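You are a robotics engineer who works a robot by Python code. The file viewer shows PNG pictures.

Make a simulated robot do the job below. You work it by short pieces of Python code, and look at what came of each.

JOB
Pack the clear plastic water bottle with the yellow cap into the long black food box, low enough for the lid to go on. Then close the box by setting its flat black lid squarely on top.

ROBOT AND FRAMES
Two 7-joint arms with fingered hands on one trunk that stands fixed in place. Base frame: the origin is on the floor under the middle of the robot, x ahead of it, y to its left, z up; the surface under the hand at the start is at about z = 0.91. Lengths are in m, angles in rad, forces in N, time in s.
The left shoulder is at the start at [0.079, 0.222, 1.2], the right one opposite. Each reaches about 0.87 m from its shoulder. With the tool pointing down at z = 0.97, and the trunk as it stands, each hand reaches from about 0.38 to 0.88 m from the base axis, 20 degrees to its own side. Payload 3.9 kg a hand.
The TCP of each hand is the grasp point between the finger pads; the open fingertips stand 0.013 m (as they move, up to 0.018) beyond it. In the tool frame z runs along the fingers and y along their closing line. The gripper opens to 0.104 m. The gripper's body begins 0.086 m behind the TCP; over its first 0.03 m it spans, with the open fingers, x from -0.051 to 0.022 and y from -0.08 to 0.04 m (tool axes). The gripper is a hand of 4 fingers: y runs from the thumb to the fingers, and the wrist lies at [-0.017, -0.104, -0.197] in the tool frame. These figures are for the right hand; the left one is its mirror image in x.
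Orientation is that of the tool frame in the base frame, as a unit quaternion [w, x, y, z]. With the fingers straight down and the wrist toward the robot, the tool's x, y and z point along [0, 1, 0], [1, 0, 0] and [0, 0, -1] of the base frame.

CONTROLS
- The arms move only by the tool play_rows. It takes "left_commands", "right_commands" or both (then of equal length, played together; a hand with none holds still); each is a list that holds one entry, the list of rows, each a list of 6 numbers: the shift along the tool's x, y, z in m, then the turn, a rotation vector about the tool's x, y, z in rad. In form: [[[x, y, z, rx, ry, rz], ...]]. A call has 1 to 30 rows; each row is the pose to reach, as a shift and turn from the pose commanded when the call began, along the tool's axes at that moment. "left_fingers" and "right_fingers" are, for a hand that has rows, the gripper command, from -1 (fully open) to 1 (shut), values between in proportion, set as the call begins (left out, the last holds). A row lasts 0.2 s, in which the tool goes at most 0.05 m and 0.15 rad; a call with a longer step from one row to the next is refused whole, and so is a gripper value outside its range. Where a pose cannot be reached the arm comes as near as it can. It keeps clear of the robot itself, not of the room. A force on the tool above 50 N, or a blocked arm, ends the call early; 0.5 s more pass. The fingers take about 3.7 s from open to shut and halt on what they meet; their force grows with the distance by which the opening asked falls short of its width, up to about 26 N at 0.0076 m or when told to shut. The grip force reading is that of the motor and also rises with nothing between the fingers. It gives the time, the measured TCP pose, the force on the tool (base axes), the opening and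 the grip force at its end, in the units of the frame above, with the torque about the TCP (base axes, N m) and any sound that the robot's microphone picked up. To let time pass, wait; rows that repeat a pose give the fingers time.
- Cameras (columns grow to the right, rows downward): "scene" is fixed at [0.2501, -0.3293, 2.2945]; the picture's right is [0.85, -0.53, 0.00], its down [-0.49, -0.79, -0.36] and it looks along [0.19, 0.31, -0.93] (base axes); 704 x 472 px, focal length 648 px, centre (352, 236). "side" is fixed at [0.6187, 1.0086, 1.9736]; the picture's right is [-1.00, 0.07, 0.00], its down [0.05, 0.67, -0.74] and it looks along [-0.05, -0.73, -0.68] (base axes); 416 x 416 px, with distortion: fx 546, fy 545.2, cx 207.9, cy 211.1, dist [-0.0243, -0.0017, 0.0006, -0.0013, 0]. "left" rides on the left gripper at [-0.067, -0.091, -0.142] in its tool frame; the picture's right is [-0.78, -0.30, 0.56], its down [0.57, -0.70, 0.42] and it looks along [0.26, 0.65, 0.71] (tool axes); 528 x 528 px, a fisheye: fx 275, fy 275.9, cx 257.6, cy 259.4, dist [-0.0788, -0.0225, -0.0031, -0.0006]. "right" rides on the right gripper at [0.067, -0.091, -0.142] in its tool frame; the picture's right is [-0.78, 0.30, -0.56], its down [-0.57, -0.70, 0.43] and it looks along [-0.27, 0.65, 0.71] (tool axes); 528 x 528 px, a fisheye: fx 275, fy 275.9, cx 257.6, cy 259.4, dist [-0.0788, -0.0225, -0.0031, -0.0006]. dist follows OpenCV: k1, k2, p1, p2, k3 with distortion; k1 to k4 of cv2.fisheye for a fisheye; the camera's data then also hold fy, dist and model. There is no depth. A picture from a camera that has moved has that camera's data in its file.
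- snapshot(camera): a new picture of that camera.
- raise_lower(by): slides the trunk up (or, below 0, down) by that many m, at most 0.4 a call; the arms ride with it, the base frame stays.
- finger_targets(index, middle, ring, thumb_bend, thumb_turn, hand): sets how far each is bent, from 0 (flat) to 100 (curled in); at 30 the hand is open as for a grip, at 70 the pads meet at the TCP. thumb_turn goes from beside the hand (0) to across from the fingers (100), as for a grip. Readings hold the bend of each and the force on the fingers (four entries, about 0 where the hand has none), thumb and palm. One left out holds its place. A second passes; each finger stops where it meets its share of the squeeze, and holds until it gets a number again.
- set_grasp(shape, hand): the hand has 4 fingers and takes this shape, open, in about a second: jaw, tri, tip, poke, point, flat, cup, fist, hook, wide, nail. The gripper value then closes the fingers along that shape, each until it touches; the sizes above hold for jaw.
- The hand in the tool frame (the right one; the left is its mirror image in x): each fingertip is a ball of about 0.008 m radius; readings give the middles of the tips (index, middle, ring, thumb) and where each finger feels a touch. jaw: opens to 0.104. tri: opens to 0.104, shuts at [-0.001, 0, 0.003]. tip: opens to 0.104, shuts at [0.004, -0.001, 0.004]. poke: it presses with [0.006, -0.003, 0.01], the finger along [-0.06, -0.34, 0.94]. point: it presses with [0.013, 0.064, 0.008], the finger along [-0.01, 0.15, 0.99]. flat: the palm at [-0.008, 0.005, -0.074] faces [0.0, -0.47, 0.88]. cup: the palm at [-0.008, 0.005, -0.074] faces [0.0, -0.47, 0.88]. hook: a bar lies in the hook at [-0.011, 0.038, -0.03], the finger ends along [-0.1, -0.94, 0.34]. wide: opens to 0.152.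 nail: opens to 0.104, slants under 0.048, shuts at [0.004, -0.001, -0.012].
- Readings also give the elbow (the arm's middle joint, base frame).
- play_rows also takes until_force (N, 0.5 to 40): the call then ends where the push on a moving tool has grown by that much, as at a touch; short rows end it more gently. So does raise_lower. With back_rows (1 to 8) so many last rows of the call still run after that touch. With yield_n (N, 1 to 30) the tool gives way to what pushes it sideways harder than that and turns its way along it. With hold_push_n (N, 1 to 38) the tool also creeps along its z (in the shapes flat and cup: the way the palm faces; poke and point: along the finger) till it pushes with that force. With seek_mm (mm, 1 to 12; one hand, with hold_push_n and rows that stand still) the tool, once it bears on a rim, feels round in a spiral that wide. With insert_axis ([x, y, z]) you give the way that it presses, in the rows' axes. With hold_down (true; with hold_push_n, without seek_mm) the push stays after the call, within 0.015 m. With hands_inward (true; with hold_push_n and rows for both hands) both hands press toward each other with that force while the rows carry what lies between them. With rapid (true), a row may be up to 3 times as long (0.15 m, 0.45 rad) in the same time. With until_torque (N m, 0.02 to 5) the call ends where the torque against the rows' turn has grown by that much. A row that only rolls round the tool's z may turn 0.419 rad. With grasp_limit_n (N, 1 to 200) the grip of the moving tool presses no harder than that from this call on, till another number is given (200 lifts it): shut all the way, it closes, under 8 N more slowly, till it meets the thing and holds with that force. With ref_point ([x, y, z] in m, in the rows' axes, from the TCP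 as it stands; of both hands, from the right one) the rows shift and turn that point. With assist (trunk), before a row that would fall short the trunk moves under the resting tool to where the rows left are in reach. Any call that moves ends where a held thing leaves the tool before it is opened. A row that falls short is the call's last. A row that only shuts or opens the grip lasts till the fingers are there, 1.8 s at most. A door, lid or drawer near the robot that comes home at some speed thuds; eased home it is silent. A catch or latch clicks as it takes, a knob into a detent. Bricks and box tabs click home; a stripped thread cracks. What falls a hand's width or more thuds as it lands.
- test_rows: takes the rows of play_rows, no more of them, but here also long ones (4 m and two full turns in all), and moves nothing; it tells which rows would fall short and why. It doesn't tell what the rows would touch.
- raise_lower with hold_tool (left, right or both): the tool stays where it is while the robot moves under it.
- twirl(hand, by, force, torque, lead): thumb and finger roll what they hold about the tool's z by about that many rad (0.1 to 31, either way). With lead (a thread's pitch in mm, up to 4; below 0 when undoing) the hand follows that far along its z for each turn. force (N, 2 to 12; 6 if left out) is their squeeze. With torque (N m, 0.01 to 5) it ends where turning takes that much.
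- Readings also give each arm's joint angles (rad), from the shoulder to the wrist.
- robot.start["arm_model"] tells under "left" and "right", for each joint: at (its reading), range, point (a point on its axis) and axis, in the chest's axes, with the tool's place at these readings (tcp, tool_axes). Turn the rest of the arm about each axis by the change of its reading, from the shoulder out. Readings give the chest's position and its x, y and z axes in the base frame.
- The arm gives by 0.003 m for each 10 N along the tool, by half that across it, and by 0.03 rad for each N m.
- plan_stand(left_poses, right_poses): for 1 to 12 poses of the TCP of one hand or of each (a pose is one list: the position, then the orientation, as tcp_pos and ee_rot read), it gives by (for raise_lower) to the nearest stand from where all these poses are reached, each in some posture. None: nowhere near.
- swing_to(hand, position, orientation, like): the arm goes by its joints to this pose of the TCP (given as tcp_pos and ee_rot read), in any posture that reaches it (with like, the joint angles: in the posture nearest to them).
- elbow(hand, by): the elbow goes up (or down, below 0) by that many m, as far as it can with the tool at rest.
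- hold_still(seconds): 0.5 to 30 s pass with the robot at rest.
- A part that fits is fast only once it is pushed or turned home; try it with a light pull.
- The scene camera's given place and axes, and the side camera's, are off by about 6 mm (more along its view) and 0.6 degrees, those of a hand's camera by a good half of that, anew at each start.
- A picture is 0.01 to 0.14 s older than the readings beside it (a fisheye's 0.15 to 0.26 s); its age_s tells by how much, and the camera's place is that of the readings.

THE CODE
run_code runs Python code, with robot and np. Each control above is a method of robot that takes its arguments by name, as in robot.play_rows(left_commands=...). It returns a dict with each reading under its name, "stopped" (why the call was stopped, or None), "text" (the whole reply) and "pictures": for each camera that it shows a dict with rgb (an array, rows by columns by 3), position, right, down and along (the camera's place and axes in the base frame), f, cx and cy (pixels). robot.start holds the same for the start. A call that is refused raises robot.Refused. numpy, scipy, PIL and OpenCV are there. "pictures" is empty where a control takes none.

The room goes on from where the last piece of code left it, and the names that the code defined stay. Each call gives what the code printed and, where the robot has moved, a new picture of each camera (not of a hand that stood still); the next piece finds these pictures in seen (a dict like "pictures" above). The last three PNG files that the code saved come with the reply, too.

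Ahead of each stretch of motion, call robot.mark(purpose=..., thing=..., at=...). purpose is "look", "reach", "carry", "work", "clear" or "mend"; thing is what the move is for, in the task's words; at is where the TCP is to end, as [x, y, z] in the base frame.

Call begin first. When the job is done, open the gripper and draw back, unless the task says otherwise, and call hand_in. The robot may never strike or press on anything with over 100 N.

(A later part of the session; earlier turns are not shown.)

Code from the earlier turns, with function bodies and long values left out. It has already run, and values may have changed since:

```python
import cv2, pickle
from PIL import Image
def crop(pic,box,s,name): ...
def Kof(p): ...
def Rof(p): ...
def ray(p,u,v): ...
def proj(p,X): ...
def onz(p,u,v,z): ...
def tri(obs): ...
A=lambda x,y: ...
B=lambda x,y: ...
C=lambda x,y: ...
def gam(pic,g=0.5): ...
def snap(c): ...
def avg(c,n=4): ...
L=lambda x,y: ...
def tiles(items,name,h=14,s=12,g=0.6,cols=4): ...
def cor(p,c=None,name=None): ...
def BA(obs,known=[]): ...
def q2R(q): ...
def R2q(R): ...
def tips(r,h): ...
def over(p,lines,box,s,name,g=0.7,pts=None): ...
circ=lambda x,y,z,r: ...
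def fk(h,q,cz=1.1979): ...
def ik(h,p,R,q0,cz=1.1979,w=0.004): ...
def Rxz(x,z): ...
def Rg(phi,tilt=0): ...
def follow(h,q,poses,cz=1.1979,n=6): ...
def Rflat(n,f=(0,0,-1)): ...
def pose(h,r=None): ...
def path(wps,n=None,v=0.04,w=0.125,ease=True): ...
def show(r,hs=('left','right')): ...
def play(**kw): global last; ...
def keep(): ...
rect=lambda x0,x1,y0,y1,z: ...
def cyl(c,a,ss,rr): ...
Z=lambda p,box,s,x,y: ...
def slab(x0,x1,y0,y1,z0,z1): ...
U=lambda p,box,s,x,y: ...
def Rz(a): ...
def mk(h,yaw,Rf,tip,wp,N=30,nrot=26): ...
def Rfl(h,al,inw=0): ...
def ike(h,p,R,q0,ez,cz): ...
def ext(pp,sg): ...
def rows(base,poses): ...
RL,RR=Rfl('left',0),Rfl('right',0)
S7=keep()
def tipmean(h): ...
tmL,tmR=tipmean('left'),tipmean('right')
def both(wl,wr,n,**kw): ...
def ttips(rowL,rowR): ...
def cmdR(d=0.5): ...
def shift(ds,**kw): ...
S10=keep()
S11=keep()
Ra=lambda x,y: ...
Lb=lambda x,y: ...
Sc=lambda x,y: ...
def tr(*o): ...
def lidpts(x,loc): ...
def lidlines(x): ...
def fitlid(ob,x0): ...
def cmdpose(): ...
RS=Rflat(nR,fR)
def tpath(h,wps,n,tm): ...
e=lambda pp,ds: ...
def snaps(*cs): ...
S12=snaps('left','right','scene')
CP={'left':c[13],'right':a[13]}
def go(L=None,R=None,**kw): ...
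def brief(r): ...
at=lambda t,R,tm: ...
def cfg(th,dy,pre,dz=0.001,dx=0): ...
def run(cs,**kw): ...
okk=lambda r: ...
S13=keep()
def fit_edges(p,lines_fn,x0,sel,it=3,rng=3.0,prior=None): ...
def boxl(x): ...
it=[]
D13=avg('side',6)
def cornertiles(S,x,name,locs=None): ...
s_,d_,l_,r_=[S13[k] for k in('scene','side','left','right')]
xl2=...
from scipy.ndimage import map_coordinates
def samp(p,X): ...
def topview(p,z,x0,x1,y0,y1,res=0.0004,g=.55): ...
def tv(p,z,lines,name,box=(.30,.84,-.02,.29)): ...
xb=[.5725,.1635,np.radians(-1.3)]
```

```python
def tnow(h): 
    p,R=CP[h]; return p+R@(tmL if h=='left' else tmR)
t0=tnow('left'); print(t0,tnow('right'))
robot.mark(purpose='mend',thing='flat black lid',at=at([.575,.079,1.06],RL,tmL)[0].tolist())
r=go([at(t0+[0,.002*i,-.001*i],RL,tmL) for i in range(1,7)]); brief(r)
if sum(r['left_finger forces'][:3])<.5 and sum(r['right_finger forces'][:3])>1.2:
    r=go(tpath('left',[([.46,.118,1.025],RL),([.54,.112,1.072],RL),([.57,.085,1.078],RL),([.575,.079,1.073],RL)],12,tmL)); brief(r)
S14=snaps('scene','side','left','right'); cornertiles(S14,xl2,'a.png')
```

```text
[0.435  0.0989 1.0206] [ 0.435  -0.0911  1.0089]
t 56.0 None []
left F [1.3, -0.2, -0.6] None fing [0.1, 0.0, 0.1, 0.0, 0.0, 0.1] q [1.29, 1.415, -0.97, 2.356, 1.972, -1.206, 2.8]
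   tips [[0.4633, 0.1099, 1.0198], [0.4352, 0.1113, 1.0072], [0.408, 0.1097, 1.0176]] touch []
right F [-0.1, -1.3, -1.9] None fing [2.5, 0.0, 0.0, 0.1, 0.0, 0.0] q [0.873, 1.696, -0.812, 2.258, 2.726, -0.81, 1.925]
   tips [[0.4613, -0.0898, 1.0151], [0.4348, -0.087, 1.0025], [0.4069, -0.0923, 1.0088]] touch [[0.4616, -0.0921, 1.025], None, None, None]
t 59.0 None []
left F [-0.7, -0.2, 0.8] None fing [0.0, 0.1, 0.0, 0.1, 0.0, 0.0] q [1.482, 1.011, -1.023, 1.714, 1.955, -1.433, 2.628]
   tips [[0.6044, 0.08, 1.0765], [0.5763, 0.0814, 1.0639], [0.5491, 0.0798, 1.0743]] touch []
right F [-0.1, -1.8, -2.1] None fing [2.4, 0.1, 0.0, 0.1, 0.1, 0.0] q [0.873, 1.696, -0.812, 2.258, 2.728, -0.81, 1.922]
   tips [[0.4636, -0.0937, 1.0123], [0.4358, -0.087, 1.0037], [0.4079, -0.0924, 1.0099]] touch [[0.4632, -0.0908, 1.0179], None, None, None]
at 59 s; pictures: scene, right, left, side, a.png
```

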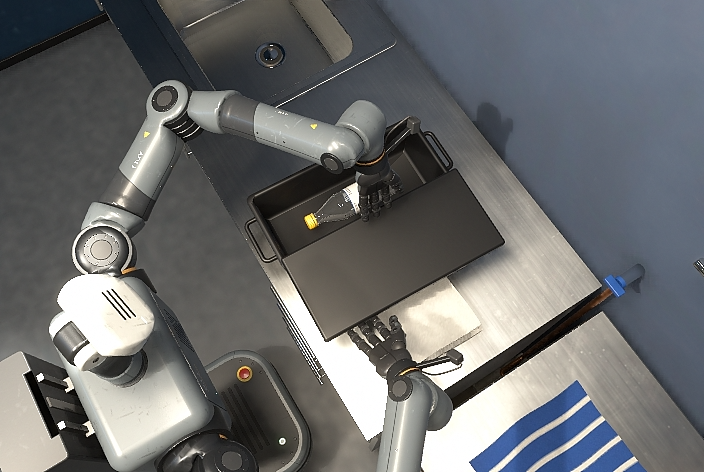

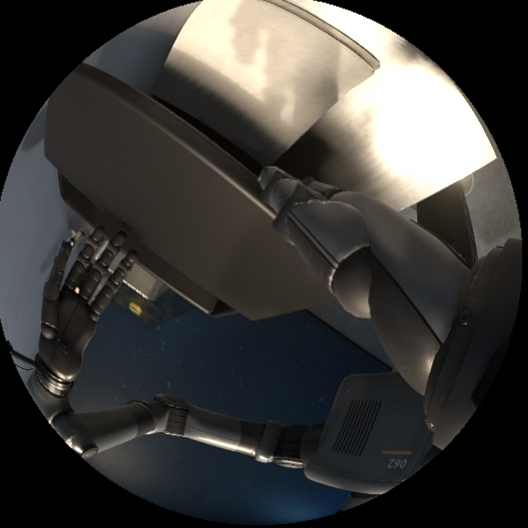

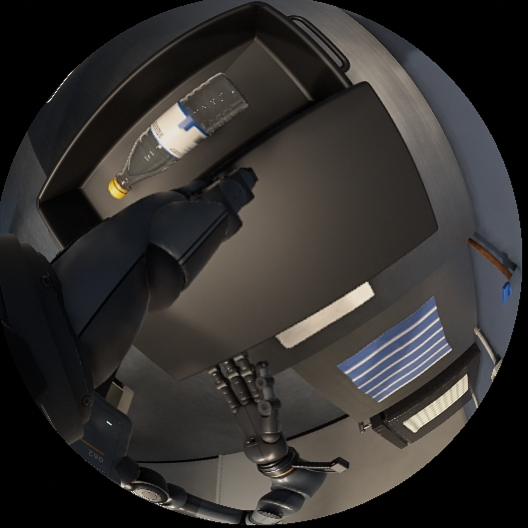

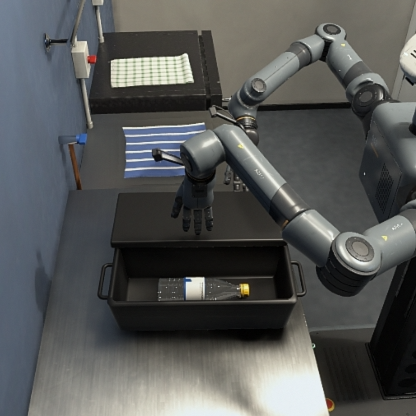

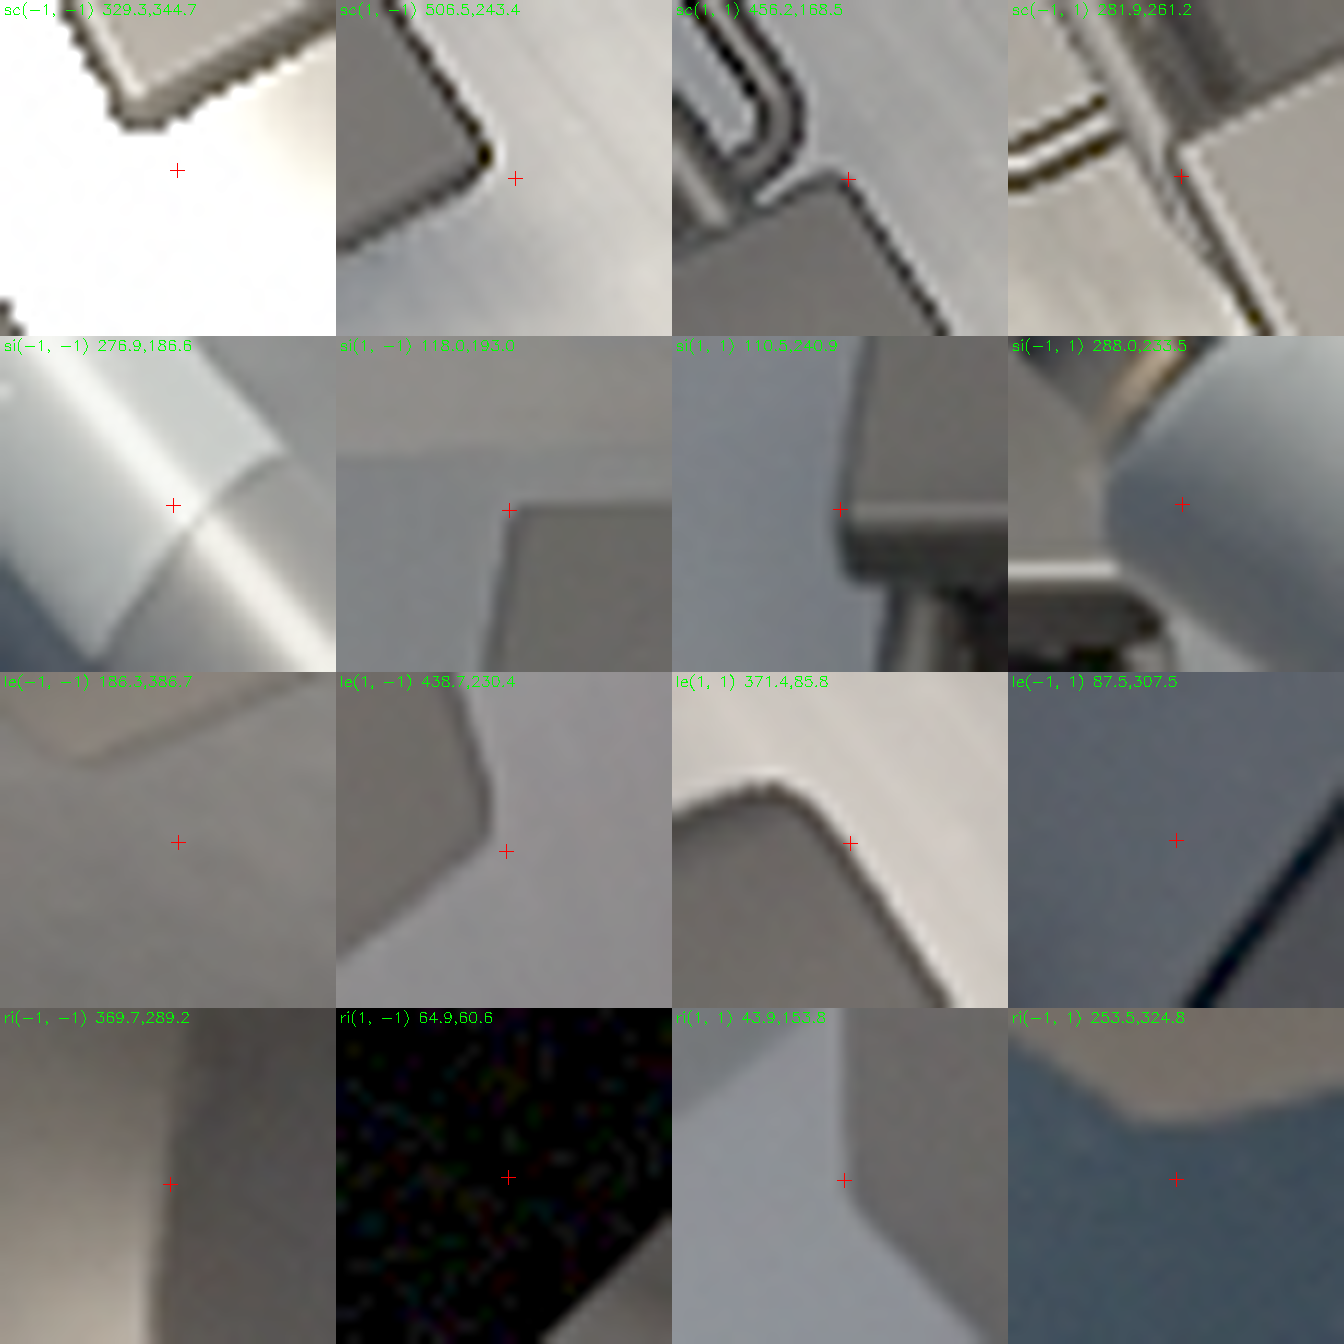

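```python
s_,d_,l_,r_=[S14[k] for k in('scene','side','left','right')]
xl3=fitlid([((-1,-1,1),[(s_,325.8,339.8),(l_,178,381)]),((1,-1,1),[(s_,504.8,241.6),(d_,118.3,192.7),(l_,437.5,228.6)]),((1,1,1),[(s_,455.2,167.5),(d_,110.5,241.8),(r_,44.2,154.8),(l_,366.5,80)]),((-1,1,1),[(s_,280.3,259),(r_,251.5,320.7)])],xl2)
print(lidlines(xl3))
xb=[.5725,.171,np.radians(-1.45)]
tv(S14['scene'],1.021,boxl(xb),'a.png',(.30,.84,-.02,.30))
over(S14['left'],lidlines(xl3)+boxl(xb),(20,0,460,420),3,'b.png',g=.45)
over(S14['right'],lidlines(xl3)+boxl(xb),(20,40,400,340),3.4,'c.png',g=.4)
```

```text
[0.5694 0.0041 1.0333] [ 2.6241  0.1276 -2.725 ] 1.7629513912011987
[array([[ 0.3536, -0.0826,  1.0386],
       [ 0.7761, -0.1027,  1.0372],
       [ 0.7853,  0.0899,  1.046 ],
       [ 0.3628,  0.11  ,  1.0474],
       [ 0.3536, -0.0826,  1.0386]]), array([[ 0.3536, -0.0818,  1.0206],
       [ 0.7761, -0.1018,  1.0192],
       [ 0.7853,  0.0907,  1.028 ],
       [ 0.3627,  0.1108,  1.0294],
       [ 0.3536, -0.0818,  1.0206]])]
at 59 s; pictures: a.png, b.png, c.png
```

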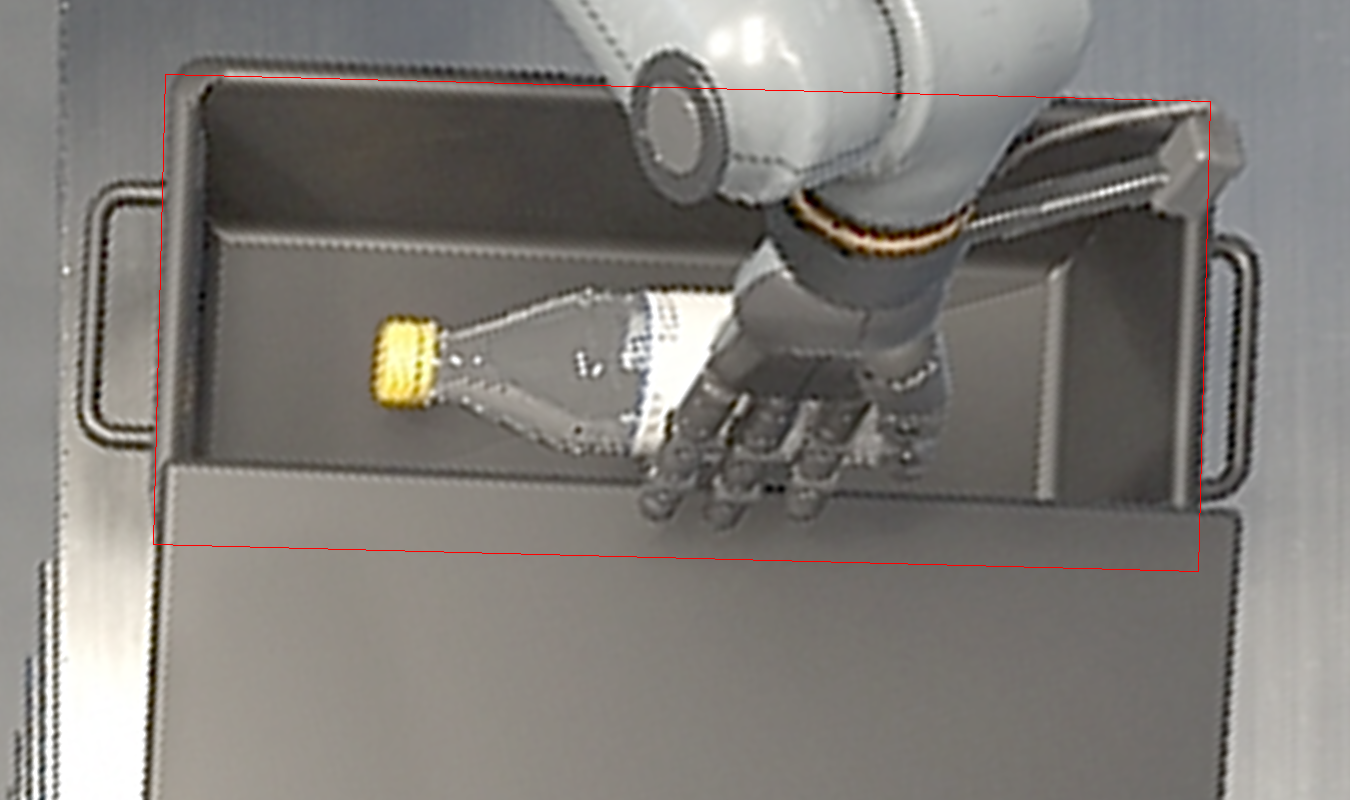

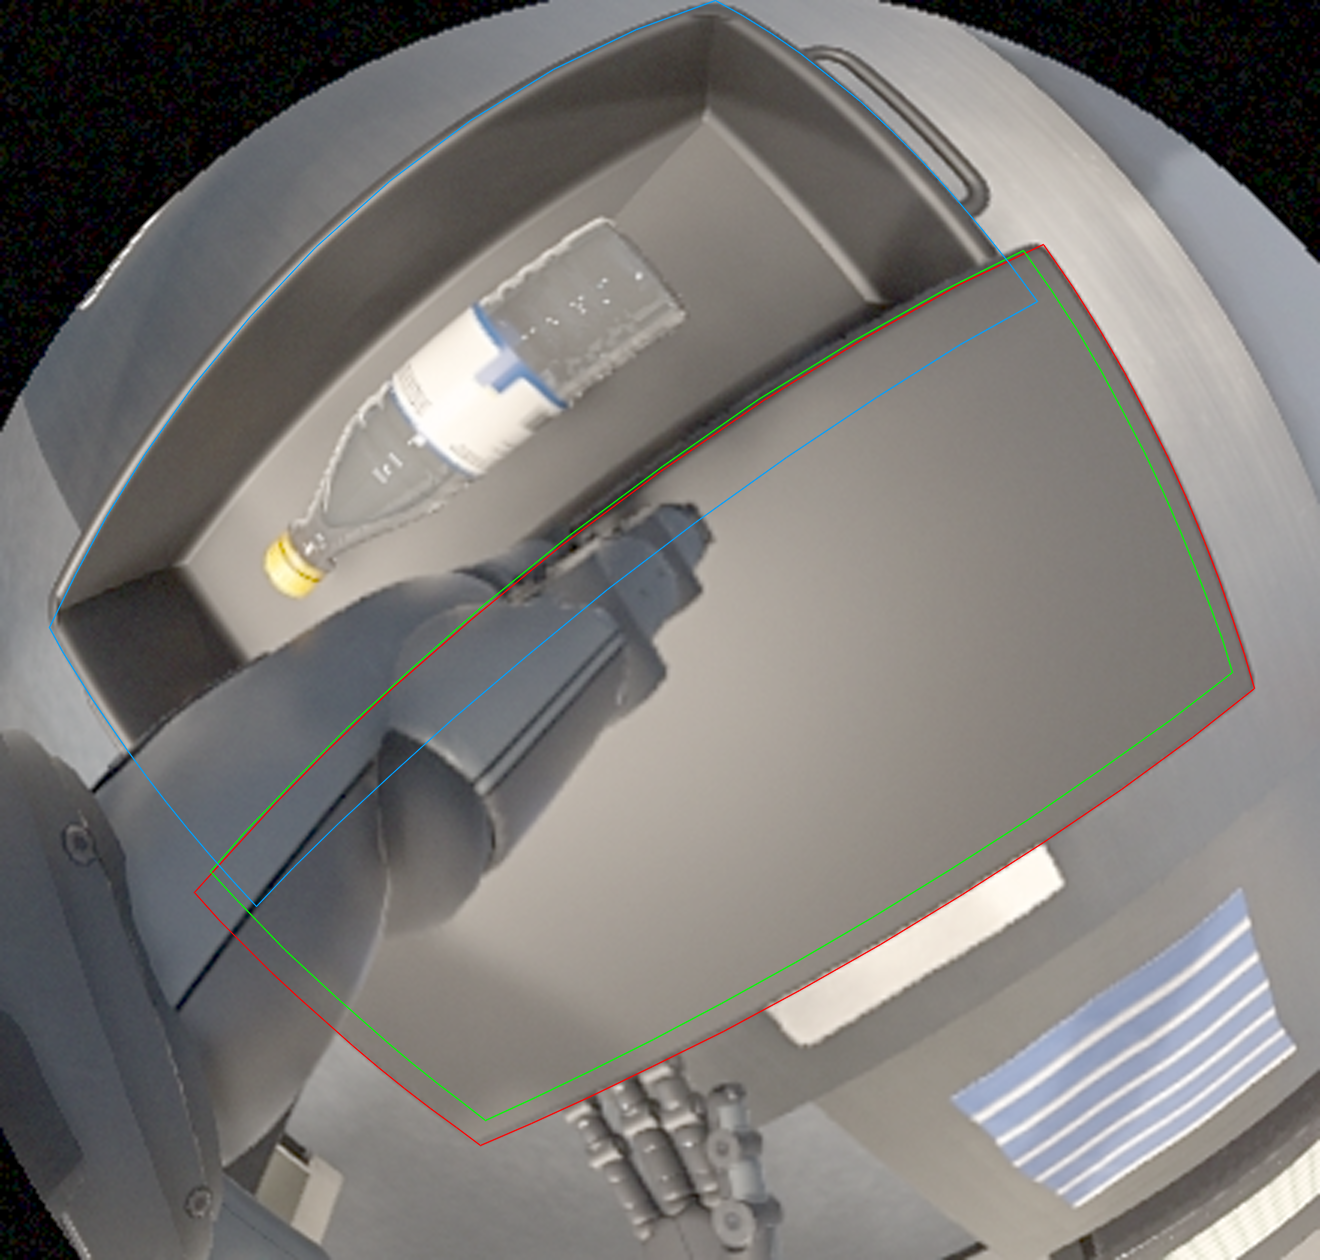

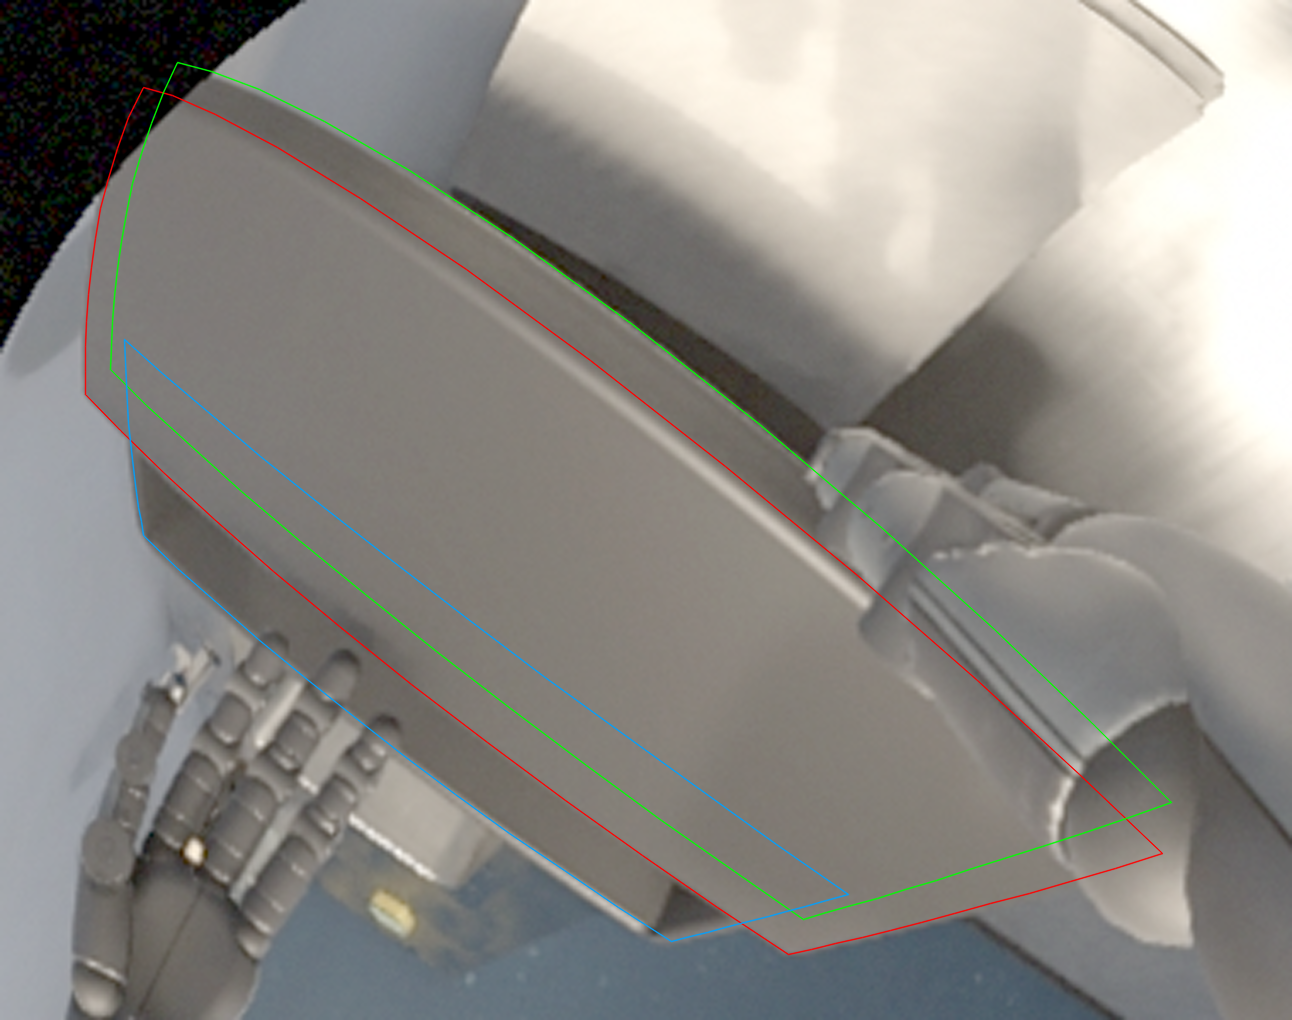

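```python
robot.mark(purpose='mend',thing='flat black lid',at=at([.575,.089,1.058],RL,tmL)[0].tolist())
r=go([at([.575,y,z],RL,tmL) for y,z in ((.083,1.072),(.088,1.068),(.089,1.064),(.089,1.061),(.089,1.059),(.089,1.058))]); brief(r)
fz=r['left_ft_force'][2]
if fz<7:
    r=go([at([.575,.089,1.058-(10-fz)*.0004*i/2],RL,tmL) for i in (1,2)]); brief(r); fz=r['left_ft_force'][2]
psi=np.radians(-2.7); RS2=Rz(psi)@RS
pp=tpath('right',[([.47,-.0835,1.007],RS2),([.565,-.0848,1.0062],RS2)],22,tmR)
if 6<fz<22:
    robot.mark(purpose='mend',thing='flat black lid',at=pp[-1][0].tolist())
    r=go(R=pp[:7]); brief(r)
S15=snaps('scene','side','left','right'); cornertiles(S15,xl3,'a.png')
```

```text
t 60.5 None []
left F [0.8, 0.6, 9.2] None fing [0.1, 9.5, 0.0, 0.0, 0.0, 0.1] q [1.461, 1.033, -1.026, 1.735, 1.941, -1.429, 2.616]
   tips [[0.6028, 0.0905, 1.0674], [0.5758, 0.0901, 1.0557], [0.5475, 0.0905, 1.065]] touch [None, [0.5742, 0.0935, 1.0477], None, None]
right F [-0.3, -0.5, -1.4] None fing [1.3, 0.0, 0.0, 0.0, 0.1, 0.1] q [0.871, 1.696, -0.812, 2.257, 2.73, -0.808, 1.916]
   tips [[0.4616, -0.0942, 1.0119], [0.4338, -0.0876, 1.0033], [0.4059, -0.093, 1.0094]] touch [[0.4616, -0.0917, 1.0177], None, None, None]
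t 62.3 None []
left F [1.4, -1.7, 9.2] None fing [0.0, 8.7, 0.0, 0.0, 0.1, 0.0] q [1.461, 1.031, -1.026, 1.737, 1.941, -1.428, 2.616]
   tips [[0.6029, 0.0899, 1.0671], [0.575, 0.0912, 1.0561], [0.5476, 0.0898, 1.0647]] touch [None, [0.5744, 0.0941, 1.0477], None, None]
right F [-0.8, 0.2, -0.5] None fing [0.8, 0.0, 0.2, 0.0, 0.0, 0.0] q [0.915, 1.58, -0.843, 2.164, 2.616, -0.796, 2.018]
   tips [[0.4998, -0.087, 1.0107], [0.4736, -0.08, 1.0014], [0.4455, -0.0841, 1.0076]] touch [[0.4996, -0.0936, 1.0211], None, None, None]
at 62 s; pictures: scene, right, left, side, a.png
```

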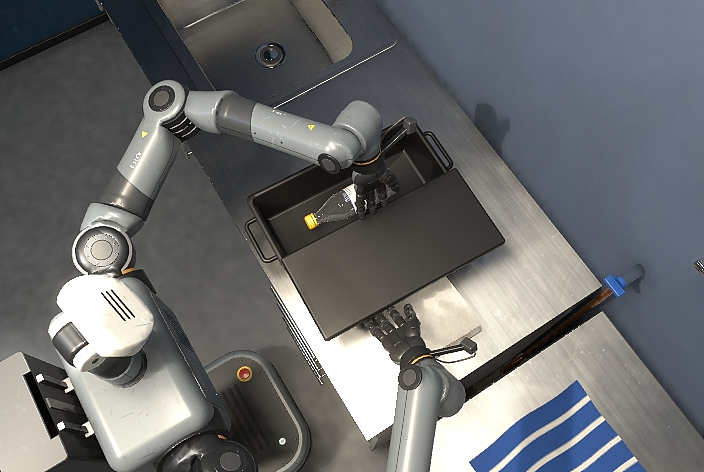

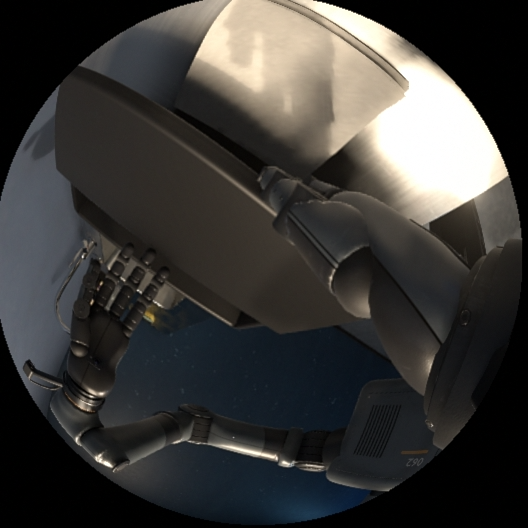

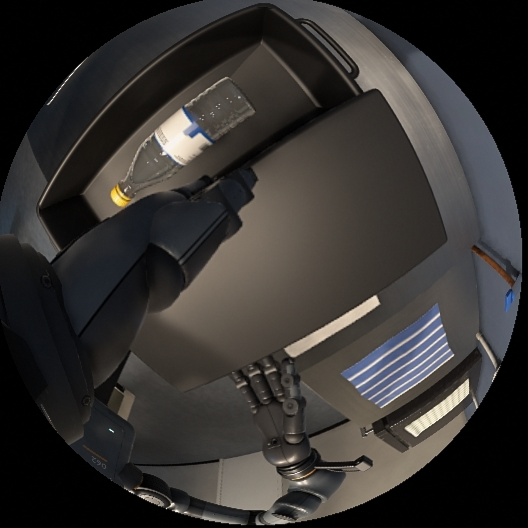

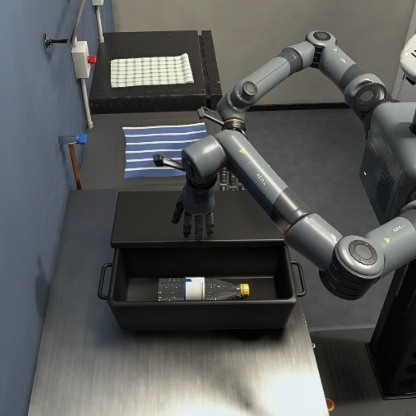

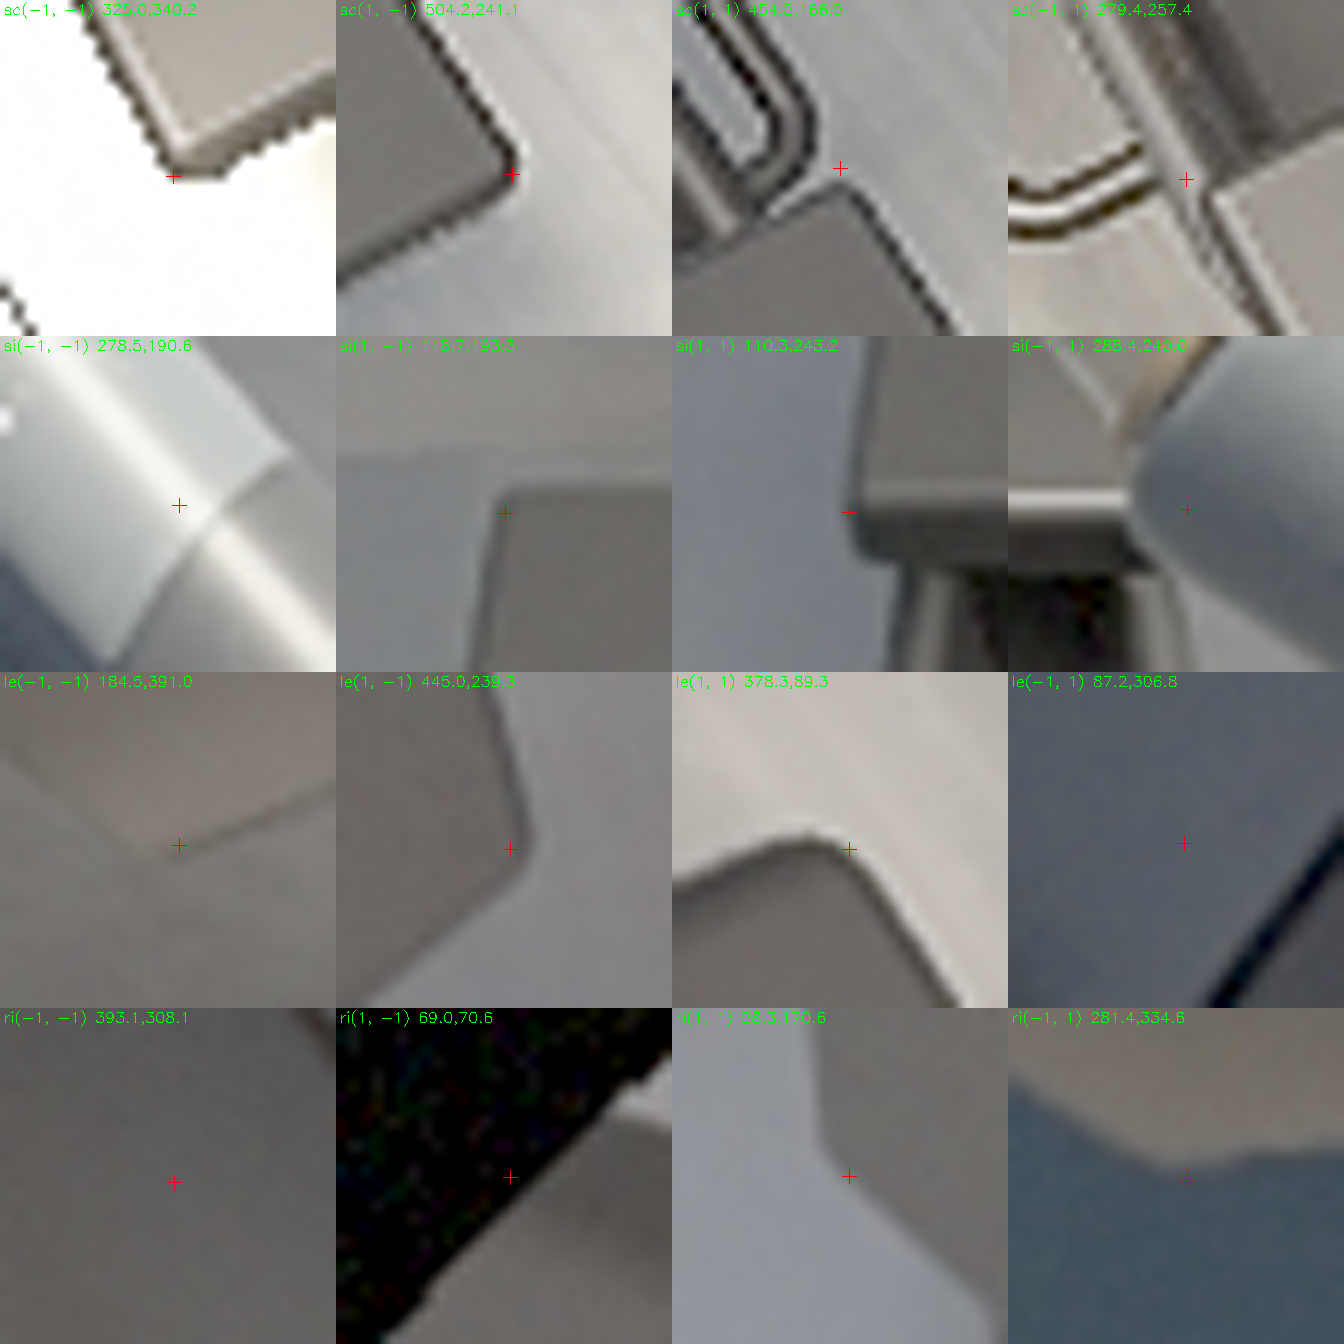

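```python
pp=tpath('right',[([.565,-.0868,1.0066],RS2)],12,tmR)
r=go(R=pp); brief(r)
RL2=Rz(psi)@RL
if sum(r['right_finger forces'][:3])>.4 and r['stopped'] is None:
    robot.mark(purpose='mend',thing='flat black lid',at=at([.574,.104,1.0213],RL2,tmL)[0].tolist())
    r=go(tpath('left',[([.575,.090,1.069],RL),([.5745,.110,1.066],RL2),([.5745,.113,1.035],RL2),([.574,.109,1.022],RL2),([.574,.104,1.0213],RL2)],12,tmL)); brief(r)
S16=snaps('scene','side','left','right'); cornertiles(S16,xl3,'a.png')
xb=[.573,.173,np.radians(-2.6)]; tv(S16['scene'],1.021,boxl(xb),'b.png',(.30,.84,-.02,.30))
```

```text
t 64.9 None []
left F [1.6, -1.4, 8.7] None fing [0.0, 8.9, 0.0, 0.0, 0.0, 0.0] q [1.459, 1.033, -1.026, 1.737, 1.941, -1.426, 2.615]
   tips [[0.604, 0.0887, 1.0675], [0.5766, 0.0908, 1.0567], [0.5487, 0.0887, 1.065]] touch [None, [0.574, 0.0939, 1.047], None, None]
right F [-1.6, -2.4, -2.3] None fing [3.3, 0.0, 0.0, 0.0, 0.0, 0.1] q [1.037, 1.316, -0.911, 1.803, 2.503, -0.955, 2.033]
   tips [[0.5906, -0.0922, 1.0101], [0.5648, -0.0866, 1.0013], [0.5367, -0.0906, 1.0076]] touch [[0.5899, -0.0986, 1.0259], None, None, None]
t 67.9 None []
left F [-0.8, 2.0, -0.3] None fing [1.1, 0.0, 0.8, 0.0, 0.1, 0.0] q [1.368, 1.063, -1.031, 1.775, 1.916, -1.386, 2.532]
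   tips [[0.6029, 0.1052, 1.0256], [0.575, 0.1089, 1.0134], [0.5468, 0.1069, 1.0239]] touch [[0.6025, 0.0999, 1.0256], None, [0.5463, 0.1019, 1.0263], None]
right F [0.6, -2.8, -2.0] None fing [1.8, 0.1, 1.2, 0.1, 0.0, 0.1] q [1.035, 1.316, -0.909, 1.805, 2.501, -0.951, 2.032]
   tips [[0.5943, -0.0921, 1.0098], [0.5659, -0.0836, 1.0016], [0.5372, -0.0863, 1.0091]] touch [[0.592, -0.0952, 1.0194], None, [0.5371, -0.0938, 1.0197], None]
at 68 s; pictures: scene, right, left, side, a.png, b.png
```

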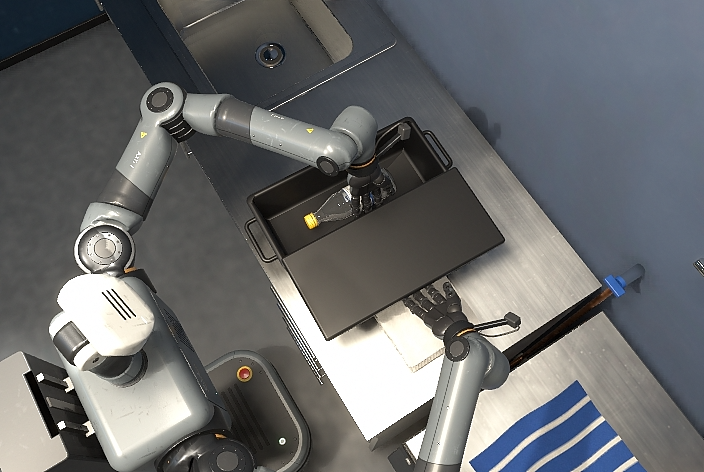

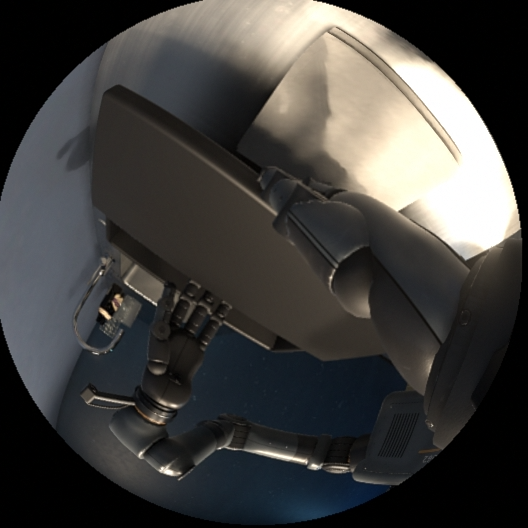

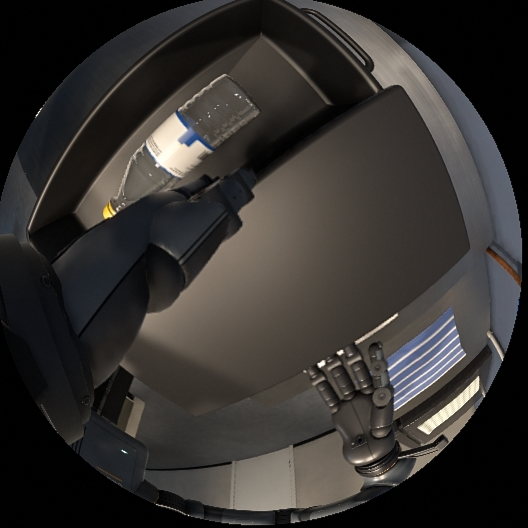

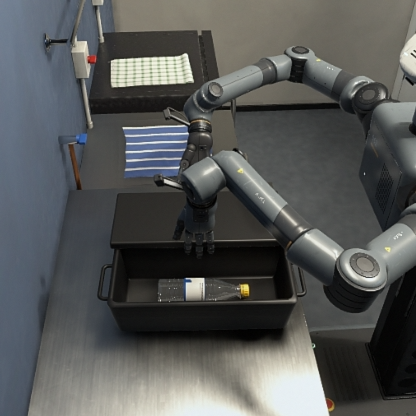

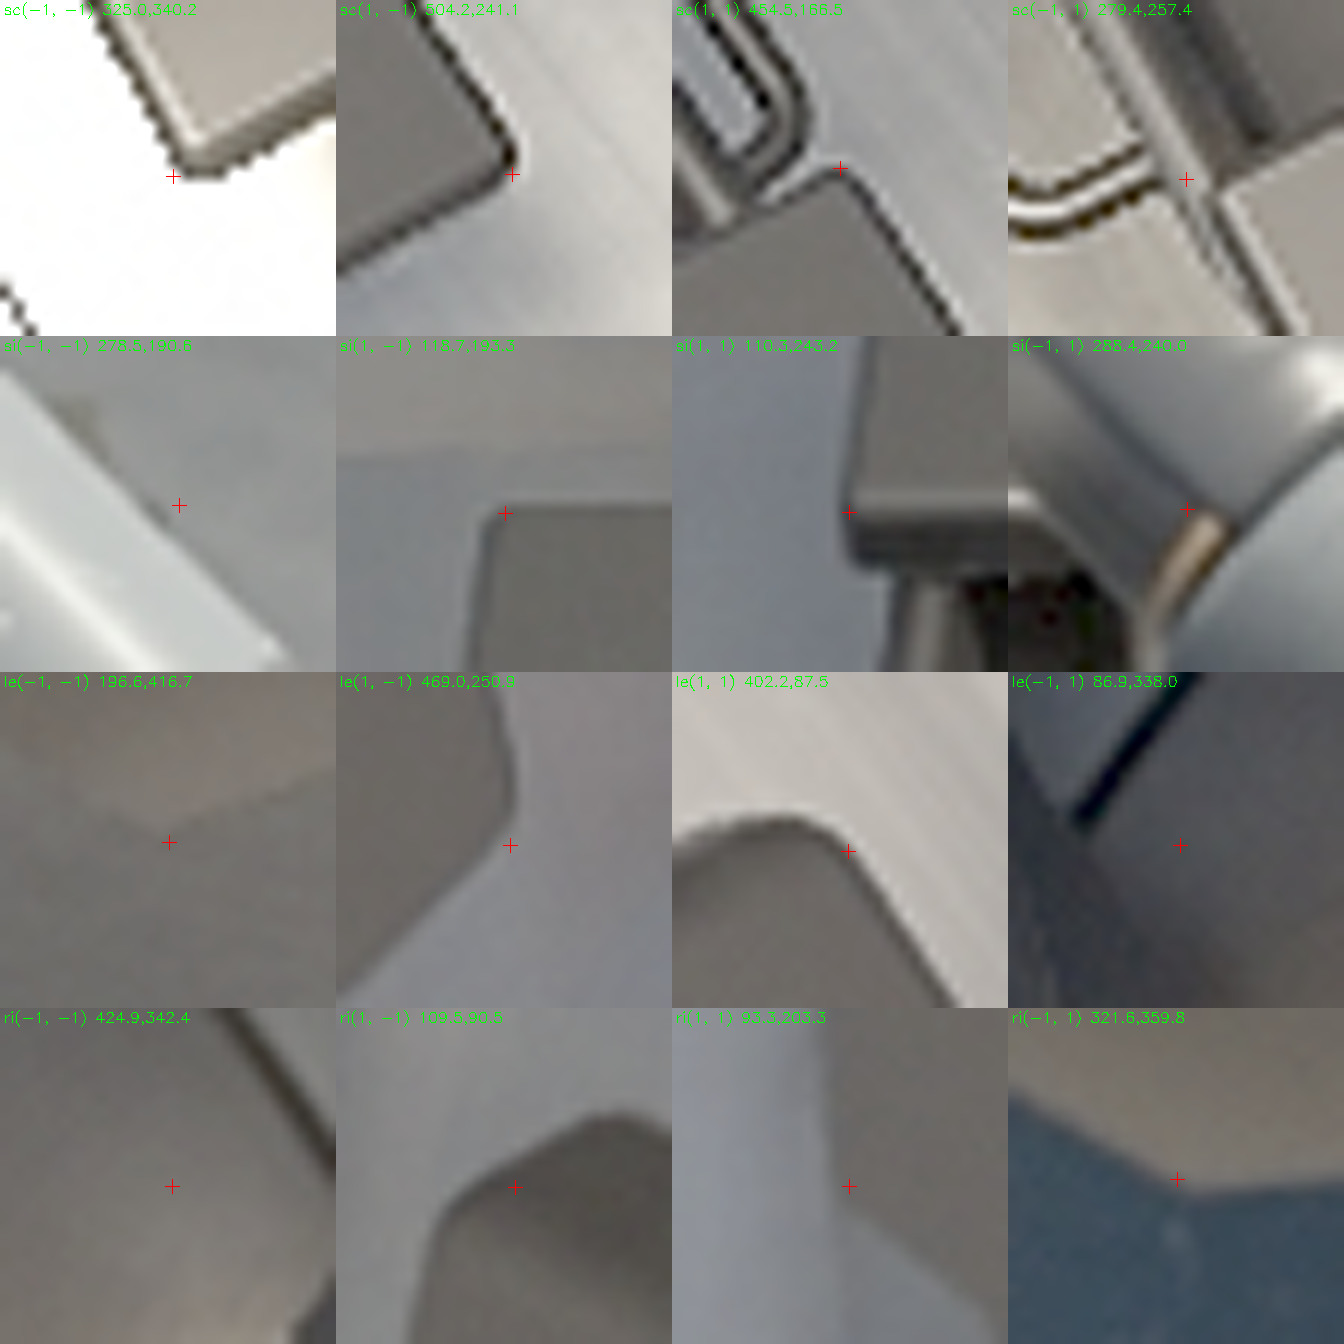

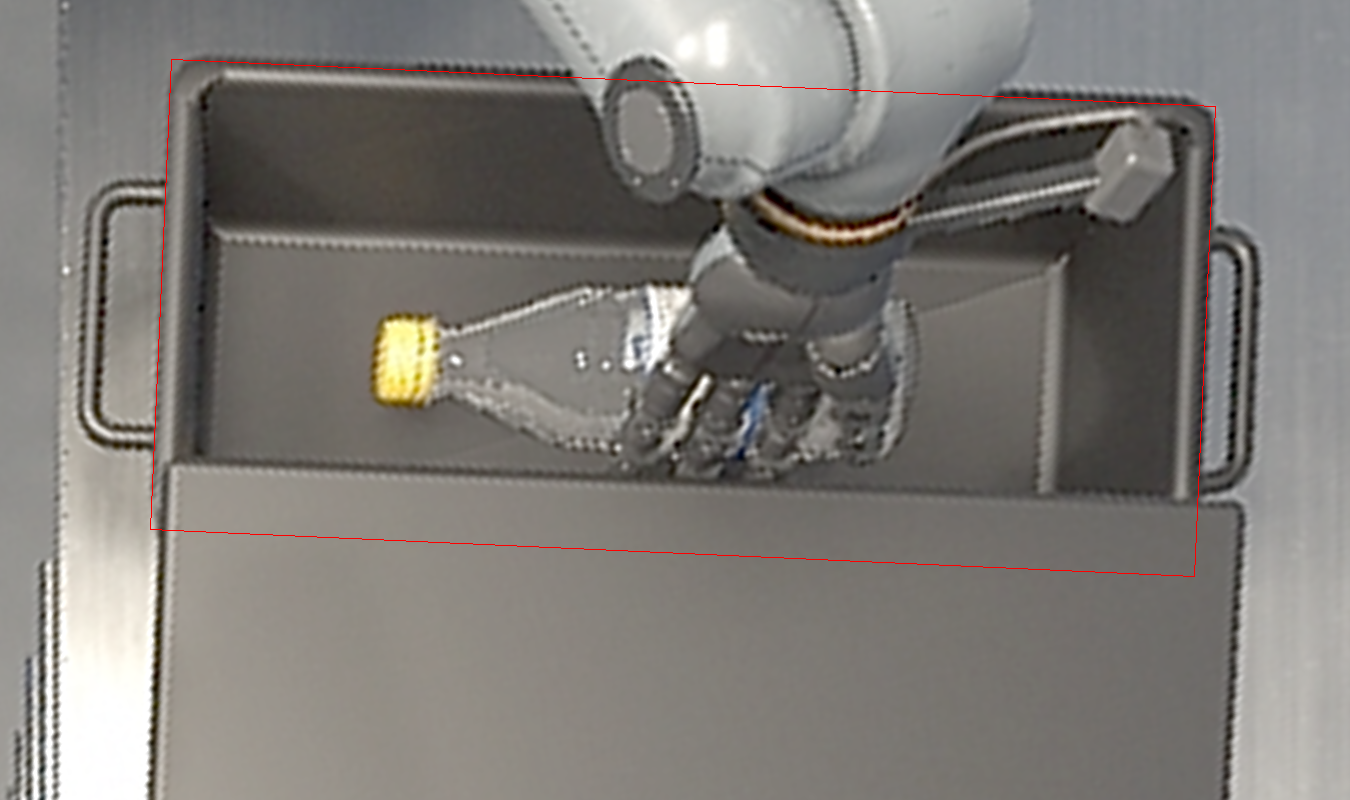

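```python
fT=np.array([0,.8821,.4711]); nT=np.array([0,-.4711,.8821])
kL=tmL-.0037*fT+.0045*nT-.006*fT; kR=tmR-.0037*fT+.003*nT-.011*fT
def Rh(h,be,psi): return Rz(np.radians(psi))@Rfl(h,0,be)
def hp_(h,c,be,psi):
    R=Rh(h,be,psi); return (np.array(c)-R@(kL if h=='left' else kR),R)
print(np.abs(Rh('right',38,-2.7)-RS2).max(),Rh('left',20,0)@fT)
cl=CP['left'][0]+CP['left'][1]@kL; cr=CP['right'][0]+CP['right'][1]@kR; print(cl,cr)
ST=np.r_[cl,0,cr,38,-2.7]   # left contact, left slant, right contact, right slant, yaw
def stp(s): return hp_('left',s[0:3],s[3],s[8]),hp_('right',s[4:7],s[7],s[8])
def mv(n,dl=(0,0,0),dr=(0,0,0),bl=0,br=0,dpsi=0,test=False,**kw):
    global ST
    d=np.r_[dl,bl,dr,br,dpsi]; sp=np.ones(n)
    if n>=5: sp[0]=sp[-1]=.35; sp[1]=sp[-2]=.75
    ps=[stp(ST+d*s) for s in np.cumsum(sp)/sp.sum()]
    if test: return robot.test_rows(left_commands=[rows(CP['left'],[p[0] for p in ps])],right_commands=[rows(CP['right'],[p[1] for p in ps])])['text']
    r=go([p[0] for p in ps],[p[1] for p in ps],**kw)
    if r['stopped'] is None: ST=ST+d
    else:
        ST[0:3]=CP['left'][0]+CP['left'][1]@kL; ST[4:7]=CP['right'][0]+CP['right'][1]@kR
    brief(r); return r
print(mv(10,(0,0,.04),(0,0,.045),30,-8,test=True)); print(mv(10,(0,.17,.04),(0,.17,.045),30,-8,test=True)); print(mv(10,(0,.17,.0),(0,.17,.005),0,-38,test=True))
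robot.mark(purpose='mend',thing='flat black lid',at=(CP['right'][0]+[0,0,.045]).tolist())
r=mv(3,(0,.001,-.006),bl=2)
r=mv(6,(0,-.005,0),(0,.004,0),bl=4,br=-7)
```

```text
1.1102230246251565e-16 [ 0.     -0.342  -0.9397]
[0.5738 0.0995 1.031 ] [ 0.5647 -0.0935  1.02  ]
every row is in reach
left fingertips at the last pose, as now bent (base frame): [[0.602, 0.099, 1.062], [0.574, 0.096, 1.051], [0.546, 0.101, 1.061], [0.627, 0.121, 1.102]]
right fingertips at the last pose, as now bent (base frame): [[0.593, -0.093, 1.054], [0.565, -0.086, 1.045], [0.537, -0.088, 1.053], [0.616, -0.116, 1.093]]
every row is in reach
left fingertips at the last pose, as now bent (base frame): [[0.602, 0.269, 1.062], [0.574, 0.266, 1.051], [0.546, 0.271, 1.061], [0.627, 0.291, 1.102]]
right fingertips at the last pose, as now bent (base frame): [[0.593, 0.077, 1.054], [0.565, 0.084, 1.045], [0.537, 0.082, 1.053], [0.616, 0.054, 1.093]]
every row is in reach
left fingertips at the last pose, as now bent (base frame): [[0.602, 0.274, 1.024], [0.574, 0.277, 1.012], [0.546, 0.276, 1.023], [0.626, 0.272, 1.069]]
right fingertips at the last pose, as now bent (base frame): [[0.593, 0.071, 1.015], [0.565, 0.073, 1.004], [0.537, 0.075, 1.013], [0.617, 0.071, 1.06]]
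t 69.0 None []
left F [-0.1, -0.1, -0.5] None fing [0.7, 0.0, 0.4, 0.0, 0.1, 0.1] q [1.339, 1.075, -1.019, 1.782, 1.93, -1.356, 2.512]
   tips [[0.6029, 0.1032, 1.0193], [0.5748, 0.1074, 1.0063], [0.5469, 0.1049, 1.0164]] touch [[0.6019, 0.0998, 1.0262], None, None, None]
right F [0.6, -0.9, -3.1] None fing [1.6, 0.0, 0.6, 0.0, 0.1, 0.0] q [1.033, 1.316, -0.909, 1.805, 2.503, -0.951, 2.03]
   tips [[0.5929, -0.0905, 1.011], [0.566, -0.0836, 1.0017], [0.5373, -0.087, 1.0084]] touch [[0.5922, -0.0953, 1.0205], None, [0.5384, -0.0939, 1.0209], None]
t 70.7 None []
left F [0.8, 5.5, -0.9] None fing [3.7, 0.1, 1.3, 0.0, 0.0, 0.0] q [1.304, 1.096, -0.986, 1.78, 1.969, -1.323, 2.477]
   tips [[0.6018, 0.1022, 1.0158], [0.5745, 0.1039, 1.0049], [0.5462, 0.104, 1.0155]] touch [[0.6011, 0.0981, 1.0241], None, [0.5475, 0.101, 1.0246], None]
right F [-0.2, -5.0, -2.7] None fing [3.7, 0.1, 1.5, 0.1, 0.1, 0.0] q [1.136, 1.307, -0.977, 1.847, 2.365, -0.958, 2.183]
   tips [[0.5941, -0.0913, 1.0069], [0.566, -0.0838, 0.9988], [0.5376, -0.0879, 1.0049]] touch [[0.5927, -0.0952, 1.0178], None, [0.5383, -0.0944, 1.019], None]
at 71 s; pictures: scene, right, left, side
```

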